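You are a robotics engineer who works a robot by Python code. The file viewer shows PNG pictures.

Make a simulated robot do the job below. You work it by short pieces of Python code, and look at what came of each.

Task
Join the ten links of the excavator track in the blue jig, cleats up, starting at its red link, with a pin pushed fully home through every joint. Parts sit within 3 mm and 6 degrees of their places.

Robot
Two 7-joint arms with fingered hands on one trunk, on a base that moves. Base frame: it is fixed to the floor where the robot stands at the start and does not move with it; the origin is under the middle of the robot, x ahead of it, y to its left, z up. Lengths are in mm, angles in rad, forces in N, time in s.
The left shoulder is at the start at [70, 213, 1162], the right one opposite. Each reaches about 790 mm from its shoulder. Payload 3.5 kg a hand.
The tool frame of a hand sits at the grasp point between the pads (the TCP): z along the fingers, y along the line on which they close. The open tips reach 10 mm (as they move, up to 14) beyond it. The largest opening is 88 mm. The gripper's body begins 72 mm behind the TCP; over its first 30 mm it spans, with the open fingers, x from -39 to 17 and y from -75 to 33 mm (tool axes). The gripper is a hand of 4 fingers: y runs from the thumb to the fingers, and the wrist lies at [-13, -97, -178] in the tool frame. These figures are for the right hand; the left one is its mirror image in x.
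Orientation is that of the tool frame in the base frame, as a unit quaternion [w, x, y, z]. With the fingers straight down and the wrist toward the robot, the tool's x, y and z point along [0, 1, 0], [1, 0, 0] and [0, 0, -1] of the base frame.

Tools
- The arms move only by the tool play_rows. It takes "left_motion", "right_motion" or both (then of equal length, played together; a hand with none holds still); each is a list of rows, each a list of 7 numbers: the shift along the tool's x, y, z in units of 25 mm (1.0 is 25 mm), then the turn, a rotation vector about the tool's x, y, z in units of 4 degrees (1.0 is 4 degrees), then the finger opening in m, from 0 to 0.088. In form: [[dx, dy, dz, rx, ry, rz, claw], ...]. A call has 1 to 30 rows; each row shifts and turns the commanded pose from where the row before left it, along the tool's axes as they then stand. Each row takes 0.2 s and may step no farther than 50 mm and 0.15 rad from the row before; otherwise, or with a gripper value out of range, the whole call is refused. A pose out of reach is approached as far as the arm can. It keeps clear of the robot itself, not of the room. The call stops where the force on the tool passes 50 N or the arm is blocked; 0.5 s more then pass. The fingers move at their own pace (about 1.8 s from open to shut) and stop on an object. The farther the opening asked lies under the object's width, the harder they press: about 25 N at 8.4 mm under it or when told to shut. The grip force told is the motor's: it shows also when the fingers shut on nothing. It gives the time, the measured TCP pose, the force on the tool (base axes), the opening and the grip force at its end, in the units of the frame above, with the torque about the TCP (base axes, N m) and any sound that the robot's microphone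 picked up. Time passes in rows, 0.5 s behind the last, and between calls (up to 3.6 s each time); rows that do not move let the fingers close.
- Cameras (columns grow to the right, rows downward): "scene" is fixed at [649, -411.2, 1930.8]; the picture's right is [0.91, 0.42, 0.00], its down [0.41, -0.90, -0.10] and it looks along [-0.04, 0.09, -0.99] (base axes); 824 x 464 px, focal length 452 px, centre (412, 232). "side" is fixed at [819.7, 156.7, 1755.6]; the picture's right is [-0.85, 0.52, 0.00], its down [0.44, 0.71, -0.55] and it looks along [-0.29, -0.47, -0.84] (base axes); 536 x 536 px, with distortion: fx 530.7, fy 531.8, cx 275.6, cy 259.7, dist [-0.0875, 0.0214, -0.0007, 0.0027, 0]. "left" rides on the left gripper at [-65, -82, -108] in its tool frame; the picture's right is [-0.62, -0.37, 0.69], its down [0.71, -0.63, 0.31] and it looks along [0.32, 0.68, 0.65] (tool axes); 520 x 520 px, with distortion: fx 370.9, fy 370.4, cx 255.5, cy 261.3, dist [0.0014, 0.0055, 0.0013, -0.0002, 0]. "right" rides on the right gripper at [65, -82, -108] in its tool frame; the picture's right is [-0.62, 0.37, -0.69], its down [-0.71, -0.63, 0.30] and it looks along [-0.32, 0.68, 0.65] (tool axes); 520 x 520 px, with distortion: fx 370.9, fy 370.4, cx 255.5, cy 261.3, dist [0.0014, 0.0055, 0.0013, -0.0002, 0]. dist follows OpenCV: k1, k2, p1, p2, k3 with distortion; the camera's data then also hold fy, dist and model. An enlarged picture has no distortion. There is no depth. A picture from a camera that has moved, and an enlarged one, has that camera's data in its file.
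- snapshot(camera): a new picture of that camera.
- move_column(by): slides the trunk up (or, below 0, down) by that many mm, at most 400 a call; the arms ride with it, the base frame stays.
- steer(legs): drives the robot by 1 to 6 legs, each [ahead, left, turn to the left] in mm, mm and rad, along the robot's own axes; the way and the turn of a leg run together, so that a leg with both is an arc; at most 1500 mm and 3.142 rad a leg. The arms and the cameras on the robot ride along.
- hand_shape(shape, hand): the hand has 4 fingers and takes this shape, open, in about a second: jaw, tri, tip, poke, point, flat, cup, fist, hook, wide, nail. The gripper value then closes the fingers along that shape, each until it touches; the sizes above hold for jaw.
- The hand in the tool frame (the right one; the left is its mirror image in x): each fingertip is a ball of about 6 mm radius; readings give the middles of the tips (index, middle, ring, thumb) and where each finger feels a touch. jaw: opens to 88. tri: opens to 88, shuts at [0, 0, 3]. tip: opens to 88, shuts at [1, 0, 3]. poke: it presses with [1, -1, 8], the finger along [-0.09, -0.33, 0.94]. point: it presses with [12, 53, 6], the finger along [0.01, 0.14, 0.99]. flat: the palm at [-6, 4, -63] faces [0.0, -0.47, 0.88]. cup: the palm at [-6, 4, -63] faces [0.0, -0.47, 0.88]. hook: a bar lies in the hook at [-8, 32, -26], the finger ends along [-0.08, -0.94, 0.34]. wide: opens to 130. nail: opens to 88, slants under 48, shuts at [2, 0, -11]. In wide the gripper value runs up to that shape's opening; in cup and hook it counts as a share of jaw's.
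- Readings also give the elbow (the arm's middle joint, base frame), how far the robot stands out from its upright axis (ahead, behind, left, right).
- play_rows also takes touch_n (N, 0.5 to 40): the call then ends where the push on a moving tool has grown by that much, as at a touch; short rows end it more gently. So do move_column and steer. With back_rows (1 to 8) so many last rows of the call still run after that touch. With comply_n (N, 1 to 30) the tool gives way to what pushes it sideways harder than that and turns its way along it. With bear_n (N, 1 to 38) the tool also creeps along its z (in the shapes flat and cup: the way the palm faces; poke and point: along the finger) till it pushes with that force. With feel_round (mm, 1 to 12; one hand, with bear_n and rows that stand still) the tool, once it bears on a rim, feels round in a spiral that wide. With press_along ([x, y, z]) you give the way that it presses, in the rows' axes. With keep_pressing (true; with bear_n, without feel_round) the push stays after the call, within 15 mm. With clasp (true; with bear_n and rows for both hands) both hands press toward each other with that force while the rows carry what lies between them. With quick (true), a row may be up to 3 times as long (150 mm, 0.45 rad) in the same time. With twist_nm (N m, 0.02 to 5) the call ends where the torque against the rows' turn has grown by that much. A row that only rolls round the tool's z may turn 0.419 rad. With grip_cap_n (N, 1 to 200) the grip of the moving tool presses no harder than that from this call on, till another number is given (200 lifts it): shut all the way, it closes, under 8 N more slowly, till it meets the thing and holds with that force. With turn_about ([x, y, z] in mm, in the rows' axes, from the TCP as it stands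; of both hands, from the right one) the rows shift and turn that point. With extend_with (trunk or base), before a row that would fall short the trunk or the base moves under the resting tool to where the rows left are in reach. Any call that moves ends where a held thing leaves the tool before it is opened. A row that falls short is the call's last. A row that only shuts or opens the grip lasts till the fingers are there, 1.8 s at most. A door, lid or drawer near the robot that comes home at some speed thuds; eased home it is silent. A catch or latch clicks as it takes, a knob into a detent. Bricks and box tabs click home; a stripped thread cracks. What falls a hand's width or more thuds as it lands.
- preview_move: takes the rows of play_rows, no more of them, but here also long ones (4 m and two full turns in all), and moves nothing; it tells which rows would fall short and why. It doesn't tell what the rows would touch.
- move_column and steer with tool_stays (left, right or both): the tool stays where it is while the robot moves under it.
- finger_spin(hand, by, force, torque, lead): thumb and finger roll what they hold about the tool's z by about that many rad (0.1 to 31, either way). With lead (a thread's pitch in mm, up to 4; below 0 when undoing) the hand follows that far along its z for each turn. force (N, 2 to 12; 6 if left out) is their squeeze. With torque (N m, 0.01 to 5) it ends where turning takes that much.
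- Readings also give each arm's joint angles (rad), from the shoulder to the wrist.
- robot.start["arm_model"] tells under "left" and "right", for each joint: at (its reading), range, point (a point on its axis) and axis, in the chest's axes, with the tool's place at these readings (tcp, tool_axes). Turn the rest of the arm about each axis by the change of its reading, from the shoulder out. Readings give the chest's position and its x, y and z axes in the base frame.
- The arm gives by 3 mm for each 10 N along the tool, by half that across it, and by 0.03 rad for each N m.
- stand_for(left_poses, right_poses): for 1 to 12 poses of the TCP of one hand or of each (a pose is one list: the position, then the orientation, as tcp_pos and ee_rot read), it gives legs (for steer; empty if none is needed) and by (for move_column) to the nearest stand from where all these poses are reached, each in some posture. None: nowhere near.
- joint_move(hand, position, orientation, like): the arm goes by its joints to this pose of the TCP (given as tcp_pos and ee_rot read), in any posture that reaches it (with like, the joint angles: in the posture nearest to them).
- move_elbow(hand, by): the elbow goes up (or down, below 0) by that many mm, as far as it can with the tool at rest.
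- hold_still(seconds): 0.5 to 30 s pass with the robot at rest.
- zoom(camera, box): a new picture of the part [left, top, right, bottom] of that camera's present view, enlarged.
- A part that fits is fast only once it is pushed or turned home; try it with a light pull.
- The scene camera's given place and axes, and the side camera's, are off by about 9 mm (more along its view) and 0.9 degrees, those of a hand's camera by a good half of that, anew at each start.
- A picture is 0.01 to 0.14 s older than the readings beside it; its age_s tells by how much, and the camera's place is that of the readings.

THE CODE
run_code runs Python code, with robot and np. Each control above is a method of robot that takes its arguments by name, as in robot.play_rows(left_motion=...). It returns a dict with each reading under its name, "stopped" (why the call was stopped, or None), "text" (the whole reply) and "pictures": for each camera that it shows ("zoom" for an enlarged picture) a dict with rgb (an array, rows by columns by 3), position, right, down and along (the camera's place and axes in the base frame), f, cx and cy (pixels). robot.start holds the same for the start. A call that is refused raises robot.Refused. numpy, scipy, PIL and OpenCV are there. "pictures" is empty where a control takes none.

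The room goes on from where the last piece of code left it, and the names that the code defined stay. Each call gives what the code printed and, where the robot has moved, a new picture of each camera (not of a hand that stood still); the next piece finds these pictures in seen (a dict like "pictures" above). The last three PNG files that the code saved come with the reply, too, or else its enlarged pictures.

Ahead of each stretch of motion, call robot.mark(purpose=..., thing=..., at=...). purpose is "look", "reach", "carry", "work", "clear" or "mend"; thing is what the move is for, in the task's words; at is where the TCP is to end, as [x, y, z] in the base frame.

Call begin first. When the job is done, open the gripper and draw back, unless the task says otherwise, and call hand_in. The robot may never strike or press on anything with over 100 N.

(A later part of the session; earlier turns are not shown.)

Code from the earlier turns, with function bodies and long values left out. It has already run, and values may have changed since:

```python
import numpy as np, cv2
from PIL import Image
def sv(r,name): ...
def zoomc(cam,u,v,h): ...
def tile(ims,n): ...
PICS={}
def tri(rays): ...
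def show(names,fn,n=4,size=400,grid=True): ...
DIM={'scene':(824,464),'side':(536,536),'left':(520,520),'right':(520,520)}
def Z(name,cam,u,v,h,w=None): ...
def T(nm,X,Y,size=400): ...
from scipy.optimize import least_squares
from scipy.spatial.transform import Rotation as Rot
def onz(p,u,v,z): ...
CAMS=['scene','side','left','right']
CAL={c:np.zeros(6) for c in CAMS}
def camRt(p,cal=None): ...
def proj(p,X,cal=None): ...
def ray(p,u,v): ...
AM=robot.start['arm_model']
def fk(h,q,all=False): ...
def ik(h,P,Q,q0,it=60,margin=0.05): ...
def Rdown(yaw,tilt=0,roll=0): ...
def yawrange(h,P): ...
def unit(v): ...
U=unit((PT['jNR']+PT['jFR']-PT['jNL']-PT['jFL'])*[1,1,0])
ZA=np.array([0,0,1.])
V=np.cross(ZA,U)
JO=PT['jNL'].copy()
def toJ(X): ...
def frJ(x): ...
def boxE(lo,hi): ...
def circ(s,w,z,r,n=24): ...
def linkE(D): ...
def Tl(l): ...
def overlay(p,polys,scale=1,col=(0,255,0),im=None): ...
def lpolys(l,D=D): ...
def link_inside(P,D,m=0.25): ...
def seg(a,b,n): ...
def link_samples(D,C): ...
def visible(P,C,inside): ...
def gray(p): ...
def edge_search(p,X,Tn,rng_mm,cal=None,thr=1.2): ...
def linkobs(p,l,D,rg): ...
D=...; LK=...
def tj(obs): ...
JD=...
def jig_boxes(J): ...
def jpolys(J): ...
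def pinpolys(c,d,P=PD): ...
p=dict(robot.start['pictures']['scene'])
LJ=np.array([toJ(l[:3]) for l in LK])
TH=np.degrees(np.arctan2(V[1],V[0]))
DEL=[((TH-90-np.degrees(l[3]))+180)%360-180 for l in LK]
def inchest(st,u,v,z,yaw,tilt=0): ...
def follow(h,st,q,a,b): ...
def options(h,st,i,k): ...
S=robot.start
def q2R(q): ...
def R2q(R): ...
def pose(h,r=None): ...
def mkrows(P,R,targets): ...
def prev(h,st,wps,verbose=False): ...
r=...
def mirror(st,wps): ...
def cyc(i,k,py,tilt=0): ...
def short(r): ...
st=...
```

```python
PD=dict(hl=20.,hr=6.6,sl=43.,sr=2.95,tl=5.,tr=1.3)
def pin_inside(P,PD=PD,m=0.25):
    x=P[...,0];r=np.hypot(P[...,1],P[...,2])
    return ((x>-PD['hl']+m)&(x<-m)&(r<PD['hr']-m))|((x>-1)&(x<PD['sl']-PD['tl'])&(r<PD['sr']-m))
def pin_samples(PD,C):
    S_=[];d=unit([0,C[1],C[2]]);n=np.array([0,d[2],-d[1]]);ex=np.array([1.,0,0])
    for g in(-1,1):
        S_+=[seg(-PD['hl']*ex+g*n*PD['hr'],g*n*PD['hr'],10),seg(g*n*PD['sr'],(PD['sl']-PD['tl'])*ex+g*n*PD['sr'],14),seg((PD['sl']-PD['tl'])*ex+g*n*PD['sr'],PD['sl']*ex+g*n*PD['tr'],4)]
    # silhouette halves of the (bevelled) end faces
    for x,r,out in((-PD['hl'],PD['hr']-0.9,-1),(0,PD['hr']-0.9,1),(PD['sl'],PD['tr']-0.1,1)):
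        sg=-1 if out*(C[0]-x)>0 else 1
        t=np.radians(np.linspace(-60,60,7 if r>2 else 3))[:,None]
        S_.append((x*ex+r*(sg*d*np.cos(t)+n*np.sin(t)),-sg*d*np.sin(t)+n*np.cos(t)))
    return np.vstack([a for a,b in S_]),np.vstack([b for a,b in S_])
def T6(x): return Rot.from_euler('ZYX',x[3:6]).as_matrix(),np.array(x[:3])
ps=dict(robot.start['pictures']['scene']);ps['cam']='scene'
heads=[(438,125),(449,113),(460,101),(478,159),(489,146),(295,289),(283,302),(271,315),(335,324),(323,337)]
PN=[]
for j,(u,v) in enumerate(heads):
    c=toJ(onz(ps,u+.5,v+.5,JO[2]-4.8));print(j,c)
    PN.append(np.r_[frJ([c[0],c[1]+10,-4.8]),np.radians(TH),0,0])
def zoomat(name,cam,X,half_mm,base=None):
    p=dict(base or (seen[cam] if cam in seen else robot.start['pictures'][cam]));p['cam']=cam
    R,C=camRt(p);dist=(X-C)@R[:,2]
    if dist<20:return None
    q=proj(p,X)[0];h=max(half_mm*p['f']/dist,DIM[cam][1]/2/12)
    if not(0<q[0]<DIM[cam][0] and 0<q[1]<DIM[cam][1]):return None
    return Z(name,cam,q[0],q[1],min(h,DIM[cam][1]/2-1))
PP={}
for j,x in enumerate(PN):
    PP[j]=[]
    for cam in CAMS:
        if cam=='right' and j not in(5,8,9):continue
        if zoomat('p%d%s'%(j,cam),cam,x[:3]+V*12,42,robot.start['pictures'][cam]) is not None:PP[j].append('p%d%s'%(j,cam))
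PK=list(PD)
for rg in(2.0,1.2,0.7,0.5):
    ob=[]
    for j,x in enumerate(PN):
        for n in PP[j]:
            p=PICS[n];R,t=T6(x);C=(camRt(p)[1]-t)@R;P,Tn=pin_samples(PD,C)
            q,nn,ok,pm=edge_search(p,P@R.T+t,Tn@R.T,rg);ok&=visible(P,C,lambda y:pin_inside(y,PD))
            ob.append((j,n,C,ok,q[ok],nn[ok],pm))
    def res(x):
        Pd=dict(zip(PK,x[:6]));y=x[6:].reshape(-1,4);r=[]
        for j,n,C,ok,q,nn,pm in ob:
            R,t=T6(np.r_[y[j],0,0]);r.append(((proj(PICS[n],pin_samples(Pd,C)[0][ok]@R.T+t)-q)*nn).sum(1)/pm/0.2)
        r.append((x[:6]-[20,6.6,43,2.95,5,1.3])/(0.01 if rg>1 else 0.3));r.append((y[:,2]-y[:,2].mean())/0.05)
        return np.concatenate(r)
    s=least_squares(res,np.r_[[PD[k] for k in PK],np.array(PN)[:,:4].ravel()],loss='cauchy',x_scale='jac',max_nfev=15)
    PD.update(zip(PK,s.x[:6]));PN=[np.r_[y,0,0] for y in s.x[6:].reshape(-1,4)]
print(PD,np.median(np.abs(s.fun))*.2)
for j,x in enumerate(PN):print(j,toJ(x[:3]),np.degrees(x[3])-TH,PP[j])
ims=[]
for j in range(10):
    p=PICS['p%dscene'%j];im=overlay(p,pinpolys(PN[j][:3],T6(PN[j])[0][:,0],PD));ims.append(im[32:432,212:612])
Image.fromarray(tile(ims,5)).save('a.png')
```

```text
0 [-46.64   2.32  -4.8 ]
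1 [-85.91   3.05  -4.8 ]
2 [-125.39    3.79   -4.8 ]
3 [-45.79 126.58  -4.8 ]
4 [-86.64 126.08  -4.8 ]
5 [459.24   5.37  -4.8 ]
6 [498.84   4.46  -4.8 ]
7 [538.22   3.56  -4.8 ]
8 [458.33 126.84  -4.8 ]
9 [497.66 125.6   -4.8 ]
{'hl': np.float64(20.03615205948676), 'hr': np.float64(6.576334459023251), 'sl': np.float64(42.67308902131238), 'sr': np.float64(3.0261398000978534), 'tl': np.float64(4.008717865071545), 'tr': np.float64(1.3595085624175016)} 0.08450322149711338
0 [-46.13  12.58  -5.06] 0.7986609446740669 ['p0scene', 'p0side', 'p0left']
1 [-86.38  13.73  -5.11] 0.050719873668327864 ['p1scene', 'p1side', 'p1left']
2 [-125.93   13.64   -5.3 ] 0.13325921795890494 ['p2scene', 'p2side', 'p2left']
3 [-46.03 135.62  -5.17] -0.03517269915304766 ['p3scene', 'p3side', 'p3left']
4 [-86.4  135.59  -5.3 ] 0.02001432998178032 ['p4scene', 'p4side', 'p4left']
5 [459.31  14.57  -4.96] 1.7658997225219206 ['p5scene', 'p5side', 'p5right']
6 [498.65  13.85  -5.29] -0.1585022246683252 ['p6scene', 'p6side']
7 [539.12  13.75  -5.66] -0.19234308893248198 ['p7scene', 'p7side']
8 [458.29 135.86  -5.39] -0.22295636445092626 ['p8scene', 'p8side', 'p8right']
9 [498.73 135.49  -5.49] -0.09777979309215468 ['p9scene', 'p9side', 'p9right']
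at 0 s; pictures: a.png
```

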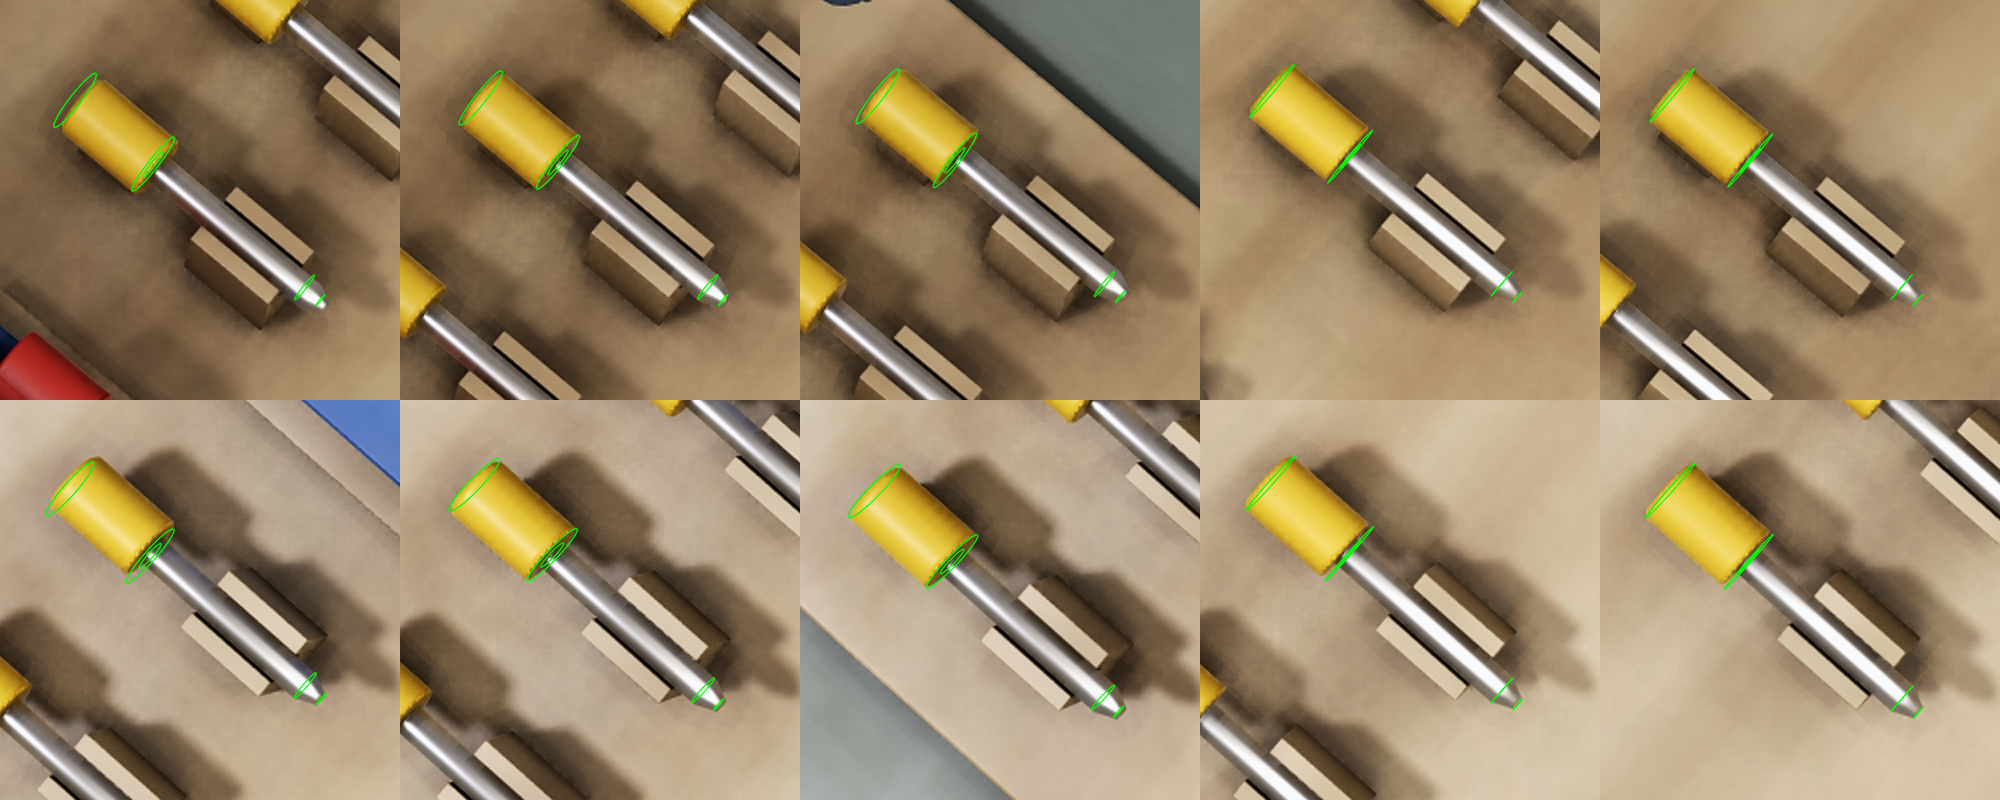

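```python
lib=r'''
def Rz(d): return Rot.from_euler('z',d,degrees=True).as_matrix()
def repRt(p):
    R=np.array([p['right'],p['down'],p['along']],float).T
    U_,_,Vt=np.linalg.svd(R);return U_@Vt,np.array(p['position'],float)
def B2J(P,R): return BJ[0].T@(P-BJ[1])/BJ[2],BJ[0].T@R
def J2B(P,R): return BJ[0]@np.array(P,float)*BJ[2]+BJ[1],BJ[0]@R
def predRt(p):
    if p['cam'] in FIX: return FIX[p['cam']]
    R,t=repRt(p);c=CAL[p['cam']]
    t,R=B2J(t+R@c[3:],R@Rot.from_rotvec(c[:3]).as_matrix());return R,t
def camRt(p,cal=None): return p['Rt'] if 'Rt' in p else predRt(p)
def projRt(p,X,R,t):
    q=(np.atleast_2d(X)-t)@R;x=q[:,0]/q[:,2];y=q[:,1]/q[:,2]
    if 'dist' in p:
        k1,k2,p1,p2,k3=p['dist'];r2=x*x+y*y;f=1+k1*r2+k2*r2*r2+k3*r2**3
        x,y=x*f+2*p1*x*y+p2*(r2+2*x*x),y*f+p1*(r2+2*y*y)+2*p2*x*y
    return np.c_[x*p['f']+p['cx'],y*p.get('fy',p['f'])+p['cy']]
def proj(p,X,cal=None): return projRt(p,X,*camRt(p))
def jig_inside(P,m=0.25):
    u,v,z=P[...,0],P[...,1],P[...,2];J=JD
    inu=(u>m)&(u<J['L']-m)
    ins=inu&(v>m)&(v<J['W']-m)&(z<-m)
    ins|=inu&(v>J['rv0']+m)&(v<J['rv1']-m)&(z<J['rh']-m)
    d=(u-J['u0'])%J['pit']
    ins|=inu&(np.abs(d-J['pit']/2)<J['pl']-m)&(u>J['u0'])&(v>J['pv0']+m)&(v<J['pv1']-m)&(z<J['ph']-m)
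    return ins
def jig_samples():
    J=JD;S_=[seg([0,0,0],[J['L'],0,0],120),seg([0,J['W'],0],[J['L'],J['W'],0],120)]
    for u in(0,J['L']):
        S_+=[seg([u,-6,0],[u,J['W']+6,0],24)]
        for v in(0,J['W']):S_+=[seg([u-50,v,0] if u else [-6,v,0],[u+6,v,0] if u else [50,v,0],14)]
    for k in range(11):
        u=J['u0']+k*J['pit']
        for g in(-1,1):S_+=[seg([u+g*J['tl'],J['tv0']+.5,J['th']],[u+g*J['tl'],J['tv1']-.5,J['th']],2)]
        u+=J['pit']/2
        for g in(-1,1):S_+=[seg([u+g*J['pl'],J['pv0']+.5,J['ph']],[u+g*J['pl'],J['pv1']-.5,J['ph']],2),seg([u+g*J['pl'],J['pv0'],2],[u+g*J['pl'],J['pv0'],J['ph']],3)]
        for v in(J['pv0'],J['pv1']):S_+=[seg([u-J['pl'],v,J['ph']],[u+J['pl'],v,J['ph']],4)]
    return np.vstack([a for a,b in S_]),np.vstack([b for a,b in S_])
INS={'link':lambda x:link_inside(x,D),'pin':lambda x:pin_inside(x,PD),'jig':jig_inside}
def handcaps(h,r=None):
    r=r or S;tips=np.array(r[h+'_fingertips'],float);m=np.array([1 if h=='right' else -1,1,1.]);C=[]
    for i,x in enumerate((9,-10,-28)):
        mcp=np.array([x,14,-74.])*m;tp=tips[i];d=tp-mcp;L=np.linalg.norm(d);n=unit([0,d[2],-d[1]])
        pip=mcp+d*.5+n*np.sqrt(max(44**2-(L/2)**2,0))*0.85
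        C+=[(tp,tp+unit(pip-tp)*8+n*2,8.5),(tp+unit(pip-tp)*10+n*3,pip,12),(pip,mcp,12)]
    tb=np.array([6,-36,-58.])*m
    C+=[(tips[3],tb,10.5),(tb,np.array([4,-34,-105.])*m,18),(np.array([3,8,-78.])*m,np.array([3,-60,-140.])*m,19),(np.array([-22,8,-78.])*m,np.array([-22,-60,-140.])*m,19)]
    P,R=B2J(*pose(h,r));return [(P+R@a,P+R@b,rr) for a,b,rr in C]
def capocc(X,C,caps):
    occ=np.zeros(len(X),bool);d=C-X;L=np.linalg.norm(d,axis=1);d=d/L[:,None]
    for a,b,rr in caps:
        for t in np.linspace(0,1,int(np.linalg.norm(b-a)/5)+2):
            c=a+(b-a)*t;s_=((c-X)*d).sum(1);occ|=(s_>2)&(s_<L)&(np.linalg.norm(c-X-d*s_[:,None],axis=1)<rr)
    return occ
def objsamples(name,C,caps=()):
    ty,R,t=OBJ[name];Cl=(C-t)@R
    P,Tn=link_samples(D,Cl) if ty=='link' else pin_samples(PD,Cl) if ty=='pin' else jig_samples()
    X=P@R.T+t;d=C-X;d/=np.linalg.norm(d,axis=1)[:,None];pts=X[:,None]+d[:,None]*np.r_[np.arange(0.4,12,0.4),np.arange(12,70,1.5)][None,:,None]
    vis=np.ones(len(X),bool)
    for n2,(ty2,R2,t2) in OBJ.items():
        if ty=='jig' or ty2=='jig' or np.linalg.norm(t2-t)<110:
            if ty=='jig' and ty2!='jig' and not(-30<t2[0]<450 and -80<t2[1]<110):continue
            vis&=~INS[ty2]((pts-t2)@R2).any(1)
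    if len(caps):vis&=~capocc(X,C,caps)
    return P[vis],Tn[vis]
def polys(name):
    ty,R,t=OBJ[name]
    if ty=='link':return [e@R.T+t for e in linkE(D)]
    if ty=='pin':return pinpolys(t,R[:,0],PD)
    return [e@R.T+t for lo,hi in jig_boxes(JD) for e in boxE(lo,hi)]
def dots(p,names,caps=(),scale=1,im=None):
    if im is None:im=cv2.resize(p['rgb'],None,fx=scale,fy=scale,interpolation=cv2.INTER_CUBIC)
    R_,C=camRt(p)
    for n in names:
        ty,R,t=OBJ[n];P,Tn=objsamples(n,C,caps);X=P@R.T+t;Tn=Tn@R.T;k=((X-C)@R_[:,2]>15);X=X[k];Tn=Tn[k]
        if not len(X):continue
        a=proj(p,X-Tn*.45)*scale-.5;b=proj(p,X+Tn*.45)*scale-.5
        for x,y in zip(a,b):
            if np.abs(x).max()<5000:cv2.line(im,tuple(np.round(x*16).astype(int)),tuple(np.round(y*16).astype(int)),(0,255,0),1,cv2.LINE_AA,4)
    return im
def snap(cam):
    p=dict(robot.snapshot(camera=cam)['pictures'][cam]);p['cam']=cam;return p
def zoomX(base,X,half_mm):
    R,C=camRt(base);cam=base['cam'];dist=(X-C)@R[:,2]
    if dist<20:return None
    q=proj(base,X)[0];h=max(half_mm*base['f']/dist,DIM[cam][1]/2/12);W,H=DIM[cam]
    if not(-h/2<q[0]<W+h/2 and -h/2<q[1]<H+h/2):return None
    p=Z('t',cam,q[0],q[1],min(h,H/2-1))
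    if 'Rt' in base:p['Rt']=base['Rt']
    return p
def coarse(base,X,Tn,px):
    q=proj(base,X);t=proj(base,X+Tn*.3)-q;t/=np.linalg.norm(t,axis=1)[:,None]+1e-9;n=np.c_[-t[:,1],t[:,0]];H,W=base['rgb'].shape[:2]
    k=(q[:,0]>px)&(q[:,0]<W-px)&(q[:,1]>px)&(q[:,1]<H-px);q=q[k];n=n[k]
    G=[np.gradient(g) for g in gray(base)];best=(-1,None)
    for dx in np.arange(-px,px+.1,1.):
        for dy in np.arange(-px,px+.1,1.):
            i=np.clip(np.round(q[:,1]+dy-.5).astype(int),0,H-1);j=np.clip(np.round(q[:,0]+dx-.5).astype(int),0,W-1)
            sc=np.sqrt(np.sqrt(sum((g[1][i,j]*n[:,0]+g[0][i,j]*n[:,1])**2 for g in G))).mean()
            if sc>best[0]:best=(sc,np.array([dx,dy]))
    return best[1]
def station(h,skip=(),px=10,rgs=(2.5,1.5,0.9,0.6),maxd=520,store=True,pics=None):
    """pose of a camera in the jig frame, from the edges of the resting parts"""
    base=snap(h) if pics is None else pics[0];base.pop('Rt',None);caps=handcaps('left')+handcaps('right');R0,t0=predRt(base);R,t=R0,t0
    names=[n for n in OBJ if n not in skip]
    XT=[]
    for n in names:
        ty,Ro,to=OBJ[n]
        if ty!='jig' and((to-t)@R[:,2]<20 or np.linalg.norm(to-t)>maxd):continue
        P,Tn=objsamples(n,t,caps);X=P@Ro.T+to;k=((X-t)@R[:,2]>25)&(np.linalg.norm(X-t,axis=1)<maxd+60);XT.append((X[k],(Tn@Ro.T)[k]))
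    X=np.vstack([a for a,b in XT]);Tn=np.vstack([b for a,b in XT])
    if px:
        d=coarse(base,X,Tn,px);R=R@Rot.from_rotvec([d[1]/base['f'],-d[0]/base['f'],0]).as_matrix()
    q=projRt(base,X,R,t);W,H=DIM[h];zs=[]
    if pics is None:
        hh=65 if h in('left','right') else 42;ww=hh if h!='scene' else hh*824/464
        left=(q[:,0]>3)&(q[:,0]<W-3)&(q[:,1]>3)&(q[:,1]<H-3)
        cand=np.array([[a,b] for a in np.linspace(ww,W-ww,25) for b in np.linspace(hh,H-hh,25)])
        M=(np.abs(q[None,:,0]-cand[:,:1])<ww-6)&(np.abs(q[None,:,1]-cand[:,1:])<hh-6)
        while len(zs)<10:
            c=(M&left).sum(1);j=c.argmax()
            if c[j]<20:break
            zs.append(Z('t',h,cand[j,0],cand[j,1],hh));left&=~M[j]
    else:zs=pics[1:]
    for rg in rgs:
        ob=[];used=np.zeros(len(X),bool)
        for p in zs:
            p['Rt']=(R,t);qq=proj(p,X);Hh,Ww=p['rgb'].shape[:2];k=(qq[:,0]>12)&(qq[:,0]<Ww-12)&(qq[:,1]>12)&(qq[:,1]<Hh-12)&~used
            if k.sum()<3:continue
            used|=k;e,nn,ok,pm=edge_search(p,X[k],Tn[k],rg);ob.append((p,X[k][ok],e[ok],nn[ok],pm))
        def res(x):
            R2=R@Rot.from_rotvec(x[:3]/1000).as_matrix();t2=t+R@x[3:]
            return np.concatenate([((projRt(p,Xk,R2,t2)-e)*nn).sum(1)/pm/(0.25*rg) for p,Xk,e,nn,pm in ob]+[Rot.from_matrix(R0.T@R2).as_rotvec()/0.02,(t2-t0)/8])
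        s=least_squares(res,np.zeros(6),loss='cauchy');R,t=R@Rot.from_rotvec(s.x[:3]/1000).as_matrix(),t+R@s.x[3:]
    for p in zs+[base]:p['Rt']=(R,t)
    Hs=s.jac.T@s.jac/6
    st=dict(cam=h,rep=repRt(base),R=R,t=t,H=Hs,n=len(s.fun),med=np.median(np.abs(s.fun))*0.25*rg,pics=[base]+zs,epoch=EPOCH,S=S)
    if h in('left','right'):
        Pt=B2J(*pose(h))[0];st['dtcp']=R@(R0.T@(Pt-t0))+t-Pt
        print(h,'station n',st['n'],'med %.3f'%st['med'],'tcp seen - predicted',st['dtcp'],'rot deg',np.degrees(Rot.from_matrix(R@R0.T).as_rotvec()))
    else: print(h,'n',st['n'],'med %.3f'%st['med'],t-t0,np.degrees(Rot.from_matrix(R@R0.T).as_rotvec()))
    if store and h in('left','right'):STN.append(st)
    return st
'''
RJ=np.array([U,V,ZA]).T
FIX={}
for c in('scene','side'):
    p=dict(robot.start['pictures'][c]);p['cam']=c;R,t=camRt(p);FIX[c]=(RJ.T@R,toJ(t))
BJ=[RJ.copy(),JO.copy(),1.0]
open('lib.txt','w').write(lib);exec(lib)
OBJ={'jig':('jig',np.eye(3),np.zeros(3))}
for i,l in enumerate(LK):OBJ['L%d'%i if i<10 else 'red']=('link',RJ.T@Tl(l)[0],toJ(l[:3]))
for j,(u,v) in enumerate([(-46.1,13.7),(-86.25,13.7),(-126.2,13.7),(-46.1,135.6),(-86.3,135.6),(458.3,13.8),(498.55,13.8),(538.8,13.8),(458.3,135.7),(498.6,135.6)]):
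    OBJ['P%d'%j]=('pin',Rz(90),np.array([u,v,-5.25]))
STN=[];EPOCH=0
ims=[]
for h in('left','right'):
    st=station(h,maxd=750);ims.append(dots(st['pics'][0],OBJ,handcaps(h),1.5))
    for a,b,rr in handcaps(h):
        for t in np.linspace(0,1,5):
            c=a+(b-a)*t;q=proj(st['pics'][0],c)[0]*1.5;dd=(c-st['t'])@st['R'][:,2]
            if dd>10:cv2.circle(ims[-1],(int(q[0]),int(q[1])),int(rr*371*1.5/dd),(255,0,255),1)
for c in('scene','side'):st=station(c,maxd=2000,px=0,rgs=(0.9,0.6))
Image.fromarray(tile(ims,2)).save('a.png')
```

```text
left station n 1257 med 0.117 tcp seen - predicted [-0.25 -0.34 -0.74] rot deg [ 0.13 -0.03 -0.01]
right station n 2551 med 0.112 tcp seen - predicted [ 0.36 -0.72 -0.62] rot deg [0.11 0.04 0.03]
scene n 2782 med 0.187 [ 0.61 -1.62 -0.28] [0.1  0.03 0.01]
side n 3068 med 0.140 [-0.57 -0.88 -1.42] [ 0.06 -0.07  0.01]
at 0 s; pictures: a.png
```

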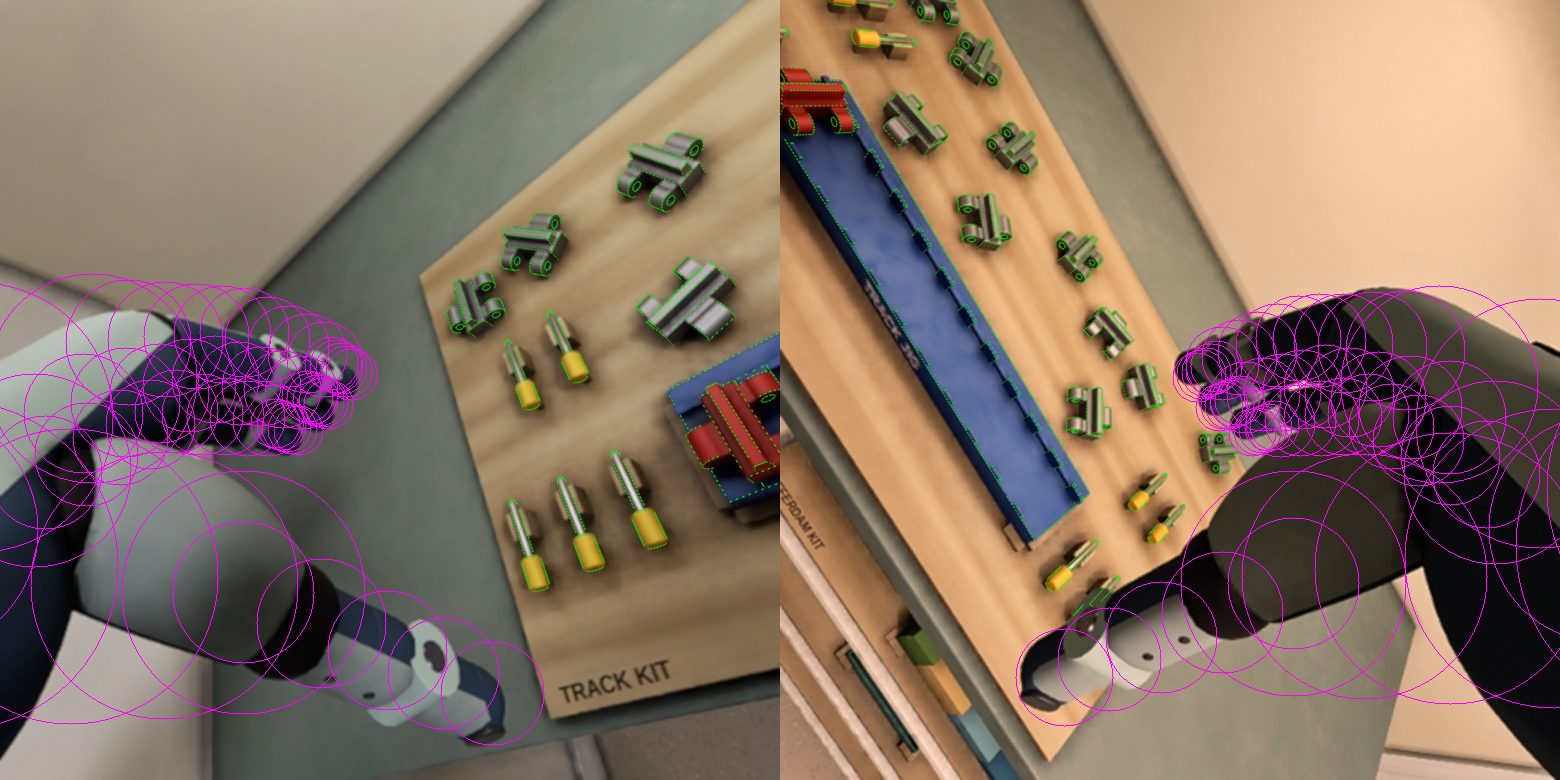

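```python
def robotJ(r=None):
    x,y,hd=(r or S)['robot x, y, heading'];p=B2J(np.array([x,y,0.]),np.eye(3))[0];return p[0],p[1],np.degrees(hd-np.arctan2(BJ[0][1,1],BJ[0][0,1]))
def leg_to(u,v):
    x,y,hd=S['robot x, y, heading'];tg=J2B([u,v,0],np.eye(3))[0];th=np.arctan2(BJ[0][1,1],BJ[0][0,1])-hd
    d=Rz(-np.degrees(hd+th/2))@np.array([tg[0]-x,tg[1]-y,0]);k=(th/2)/np.sin(th/2) if abs(th)>1e-4 else 1
    return [float(d[0]*k),float(d[1]*k),float(th)]
print(robotJ());lg=leg_to(320,-450);print(lg)
robot.mark(purpose='reach',thing='track links and jig',at=[float(x) for x in J2B([180,90,237],np.eye(3))[0]])
r=robot.steer(legs=[lg]);S=r;print(r['text']);print(robotJ())
```

```text
(np.float64(56.60292534352271), np.float64(-551.0833572924573), np.float64(16.904167074240753))
[61.49359689733468, -276.3951692590798, -0.2950333727527179]
time_s: 2.8
left_tcp_pos: [502.3, -501.7, 1125.4]
left_ee_rot: [-0.001, 0.804, 0.595, 0.001]
left_ft_force: [0.1, 0.3, 0.4]
left_wrist_torque: [0.0, 0.02, 0.0]
left_gripper_width: 87.6
left_finger_force: 0.1
left_shape: jaw
left_fingertips: [[-5.0, 49.2, 1.7], [8.5, 49.1, 2.5], [22.5, 49.5, -0.1], [-0.5, -50.4, 0.5]]
left_joint angles: [2.442, -0.148, 1.101, 1.367, 1.119, -0.318, -0.037]
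left_elbow: [318.2, -228.0, 1372.8]
right_tcp_pos: [198.5, -758.4, 1197.1]
right_ee_rot: [-0.001, 0.804, 0.595, 0.0]
right_ft_force: [-0.1, -0.2, 0.5]
right_wrist_torque: [0.0, -0.01, -0.01]
right_gripper_width: 87.3
right_finger_force: 0.1
right_shape: jaw
right_fingertips: [[5.1, 49.4, 1.7], [-9.2, 49.8, 3.0], [-23.4, 50.0, -0.8], [-0.1, -49.6, 0.5]]
right_joint angles: [2.964, -0.215, -1.435, 2.128, -1.173, -0.627, -0.421]
right_elbow: [88.1, -496.0, 1452.0]
trunk travel left (down, up): [-725.0, 115.0]
robot x, y, heading: [20.0, -284.3, -0.294]
stands out: [590.0, 265.0, 272.0, 461.0]
chest position: [20.9, -285.9, 1163.4]
chest axes: [[0.9563, -0.2923, -0.0023], [0.2923, 0.9563, 0.0013], [0.0018, -0.0019, 1.0]]
(np.float64(319.2631352043282), np.float64(-453.49066209513427), np.float64(-0.22727100017085897))
at 3 s; pictures: scene, right, left, side
```

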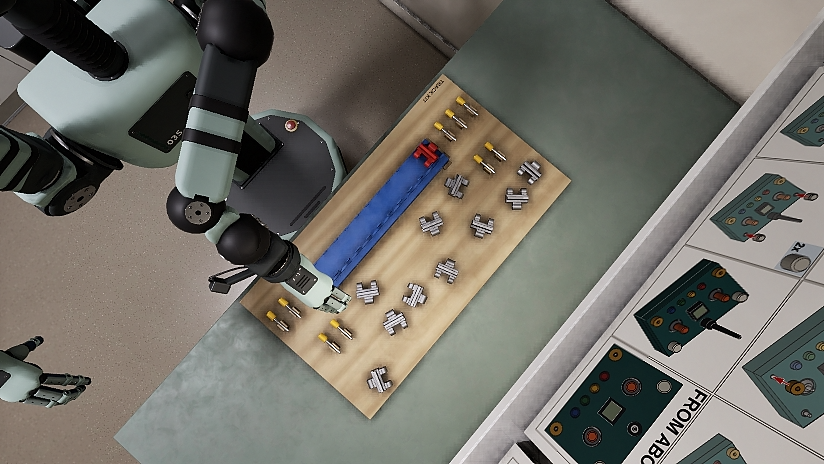

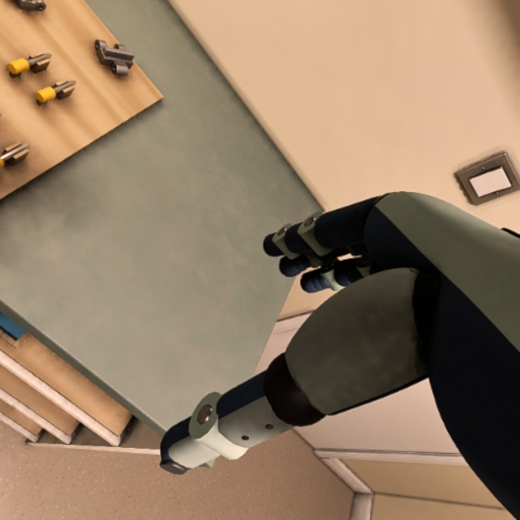

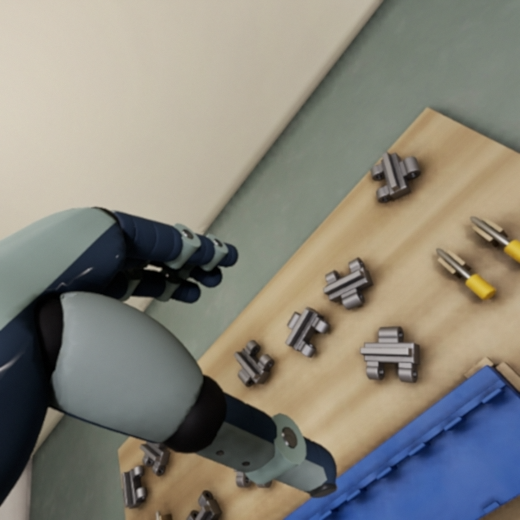

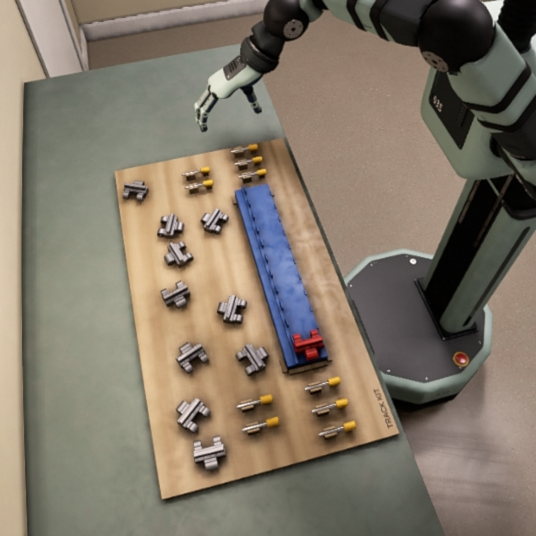

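```python
st=station('left',maxd=600)
p1=dict(robot.start['pictures']['right']);p1['cam']='right';p2=snap('right')
Image.fromarray(np.hstack([cv2.resize(p1['rgb'][260:520,0:260],None,fx=3,fy=3,interpolation=cv2.INTER_CUBIC),cv2.resize(Z('t','right',130,390,130)['rgb'],(780,780))])).save('a.png')
def vz(pa,a,pb,b):
    o1,d1=ray(pa,*a);o2,d2=ray(pb,*b);t=np.linalg.solve(np.c_[d1[1:],-d2[1:]],(o2-o1)[1:]);return (o1+d1*t[0])
```

```text
left station n 1267 med 0.122 tcp seen - predicted [ 3.13  0.76 -1.06] rot deg [ 0.09  0.08 -0.04]
at 3 s; pictures: a.png
```

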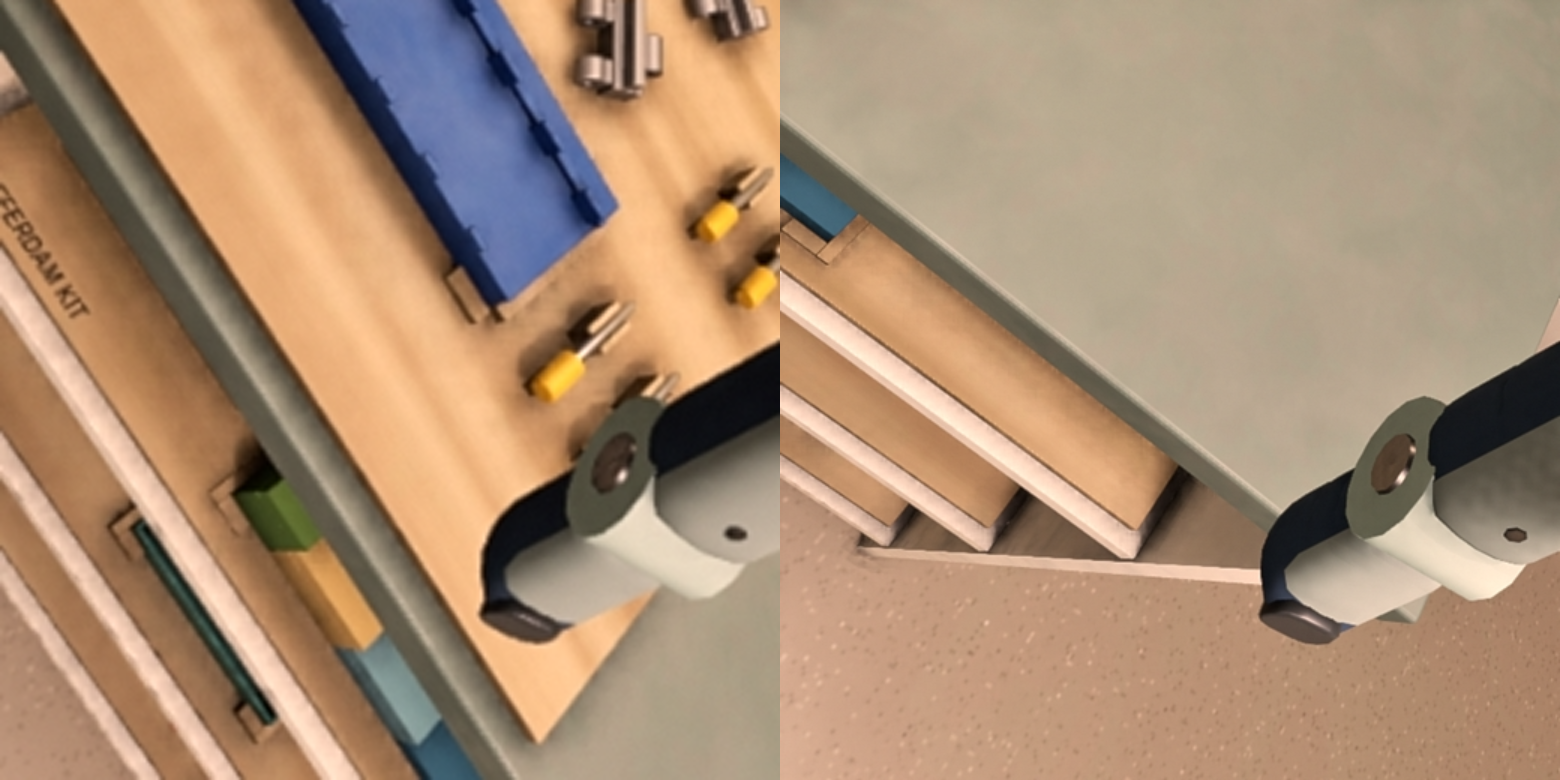

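```python
f1=lambda x,y:(x/3,260+y/3); f2=lambda x,y:((x-780)/3,260+y/3)
print(vz(p1,f1(0,592),p2,f2(780,478)),vz(p1,f1(0,470),p2,f2(780,414)),vz(p1,f1(0,288),p2,f2(780,292)))
print(onz(p2,*f2(858,553),-888))
```

```text
[ 562.    -57.98 -964.92] [ 391.76 -114.09 -326.04] [ 308.24  -58.92 -369.39]
[ 963.24  -82.2  -888.  ]
at 3 s; pictures: none, as the robot has not moved
```

```python
robot.mark(purpose='reach',thing='track links and jig',at=[float(x) for x in J2B([382,76,237],np.eye(3))[0]])
r=robot.steer(legs=[[56,0,0]]);S=r;print(r['stopped'],robotJ())
EPOCH=2
STN[-1]['epoch']=1
st=station('left',maxd=600)
r=robot.hand_shape(shape='tip',hand='left');S=r;print(r['text'])
```

```text
None (np.float64(317.3310922592508), np.float64(-397.71363089000135), np.float64(-0.28456677968394134))
left station n 977 med 0.093 tcp seen - predicted [ 3.24  3.26 -0.92] rot deg [-0.    0.03 -0.06]
time_s: 5.3
left_tcp_pos: [555.0, -517.1, 1126.1]
left_ee_rot: [-0.001, 0.804, 0.595, 0.001]
left_ft_force: [-0.1, -0.4, 0.1]
left_wrist_torque: [0.0, 0.02, 0.02]
left_gripper_width: 86.2
left_finger_force: 0.1
left_shape: tip
left_fingertips: [[0.3, 48.9, 1.6], [6.7, -3.2, -38.1], [21.7, -5.9, -42.3], [-0.5, -50.4, 0.5]]
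left_joint angles: [2.442, -0.15, 1.101, 1.365, 1.119, -0.318, -0.037]
left_elbow: [369.5, -242.1, 1373.5]
right_tcp_pos: [252.3, -774.9, 1196.3]
right_ee_rot: [-0.001, 0.804, 0.595, 0.0]
right_ft_force: [-0.4, -0.5, -0.8]
right_wrist_torque: [0.02, 0.0, -0.01]
right_gripper_width: 87.3
right_finger_force: 0.0
right_shape: jaw
right_fingertips: [[5.1, 49.4, 1.7], [-9.2, 49.8, 3.0], [-23.4, 50.0, -0.8], [-0.1, -49.6, 0.5]]
right_joint angles: [2.964, -0.213, -1.435, 2.128, -1.173, -0.627, -0.421]
right_elbow: [141.3, -508.5, 1452.8]
trunk travel left (down, up): [-725.0, 115.0]
robot x, y, heading: [73.7, -298.3, -0.295]
stands out: [582.0, 265.0, 272.0, 461.0]
chest position: [72.8, -301.9, 1162.3]
chest axes: [[0.9563, -0.2923, -0.002], [0.2923, 0.9563, 0.0012], [0.0016, -0.0017, 1.0]]
at 5 s; pictures: scene, right, left, side, 239_zoom.png, 240_zoom.png, 241_zoom.png
```

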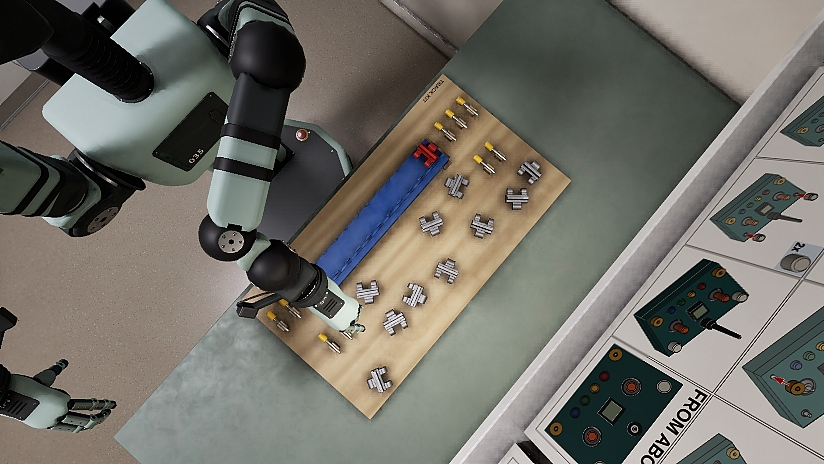

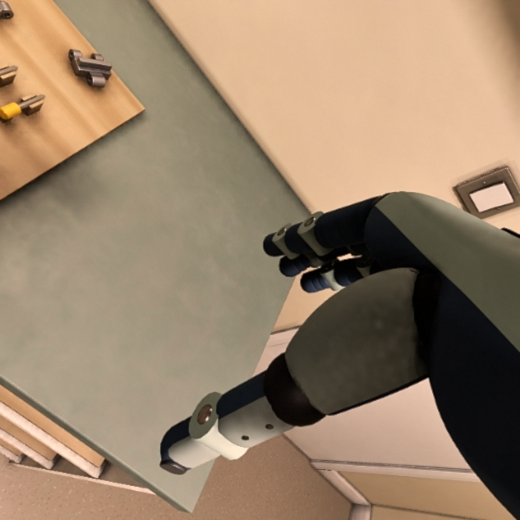

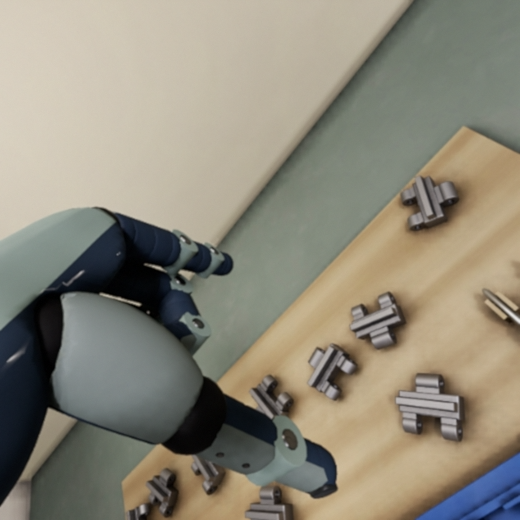

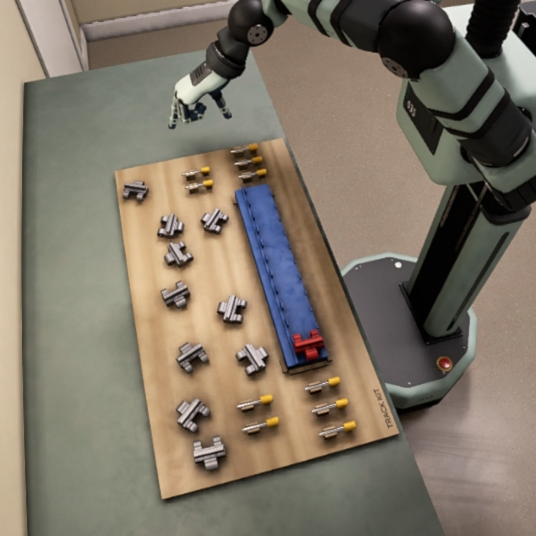

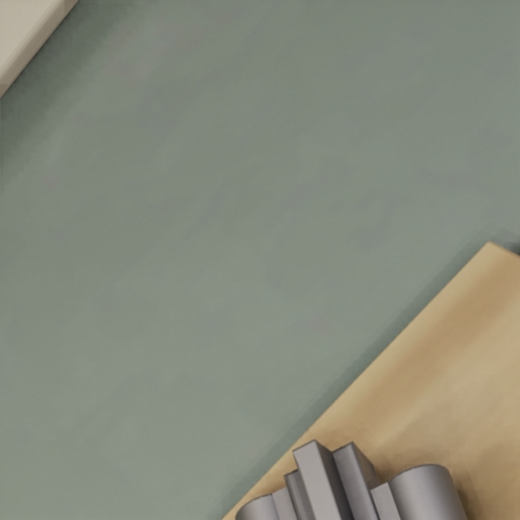

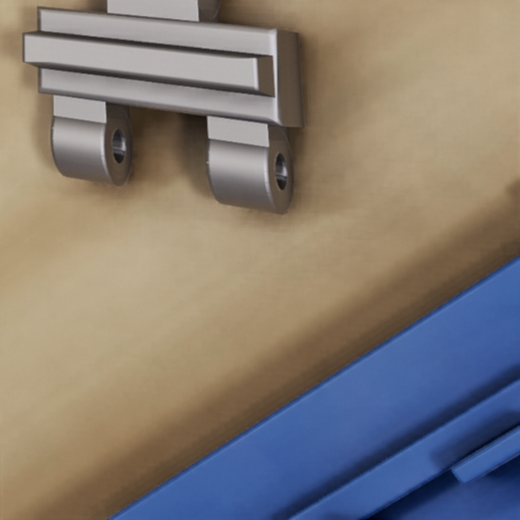

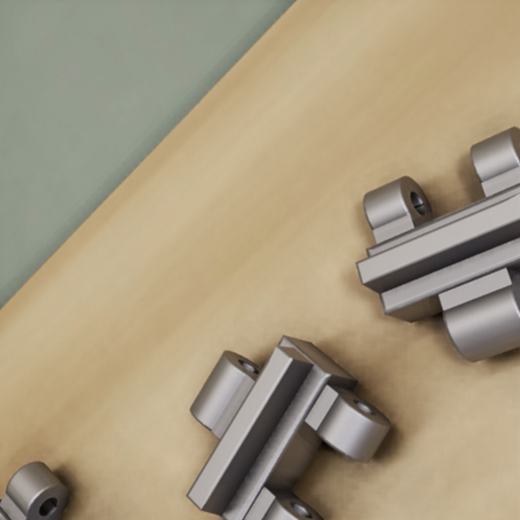

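```python
def handcaps(h,r=None):
    r=r or S;tips=np.array(r[h+'_fingertips'],float);m=np.array([1 if h=='right' else -1,1,1.]);C=[]
    for i,x in enumerate((9,-10,-28)):
        mcp=np.array([x,10,-74.])*m;tp=tips[i];d=tp-mcp;L=np.linalg.norm(d);n=unit([0,d[2],-d[1]])
        pip=mcp+d*.5+n*np.sqrt(max(43**2-(L/2)**2,0))*0.7
        C+=[(tp,tp+unit(pip-tp)*8+n*2,8.),(tp+unit(pip-tp)*12+n*3,pip,11),(pip,mcp,12)]
    tb=np.array([6,-36,-58.])*m
    C+=[(tips[3],tips[3]+unit(tb-tips[3])*8,8.5),(tips[3]+unit(tb-tips[3])*14,tb,11),(tb,np.array([4,-34,-105.])*m,17),(np.array([3,8,-78.])*m,np.array([3,-60,-140.])*m,19),(np.array([-22,8,-78.])*m,np.array([-22,-60,-140.])*m,19)]
    P,R=B2J(*pose(h,r));return [(P+R@a,P+R@b,rr) for a,b,rr in C]
def camtool(h):
    m=1 if h=='right' else -1
    p=robot.start['pictures'][h];R,t=repRt(p);P,Q=pose(h,robot.start);return Q.T@R,Q.T@(t-P)
print(camtool('left'),camtool('right'))
print(STN[-1]['S']['left_tcp_pos'],STN[-1]['rep'][1])
def toolJ(st):
    R,t=st['rep'];c=CAL[st['cam']];Rc,tc=R@Rot.from_rotvec(c[:3]).as_matrix(),t+R@c[3:]
    P,Q=pose(st['cam'],st['S']);return st['R']@(Rc.T@(P-tc))+st['t'],st['R']@Rc.T@Q
st=station('left',maxd=600);P,Q=toolJ(st)
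def ballpic(base,c,r=6,half=24):
    p=zoomX(base,c,half);R,C=camRt(p);d=unit(c-C);a=unit(np.cross(d,[0.1,0.2,1]));b=np.cross(d,a);t=np.linspace(0,6.3,40)[:,None]
    im=overlay(p,[c+r*(a*np.cos(t)+b*np.sin(t))]);h,w=im.shape[:2];return p,im[h//2-230:h//2+230,w//2-230:w//2+230]
bases=[st['pics'][0],snap('side'),snap('scene')]
ims=[];FP=[]
for k in(0,3):
    c=P+Q@np.array(S['left_fingertips'][k])
    for b in bases:p,im=ballpic(b,c);ims.append(im);FP.append(p)
Image.fromarray(tile(ims,3)).save('a.png')
Image.fromarray(zoomX(bases[1],P+[0,-10,40],85)['rgb']).save('b.png')
```

```text
(array([[-0.62,  0.72,  0.33],
       [-0.37, -0.63,  0.68],
       [ 0.69,  0.3 ,  0.65]]), array([ -65.5 ,  -82.  , -107.67])) (array([[-0.62, -0.71, -0.33],
       [ 0.37, -0.63,  0.68],
       [-0.69,  0.3 ,  0.65]]), array([  67.6,  -81. , -108.8]))
[555.0, -517.2, 1125.9] [ 458.3 -556.4 1233.5]
left station n 972 med 0.109 tcp seen - predicted [3.23 1.42 0.27] rot deg [ 0.08  0.03 -0.07]
at 5 s; pictures: a.png, b.png
```

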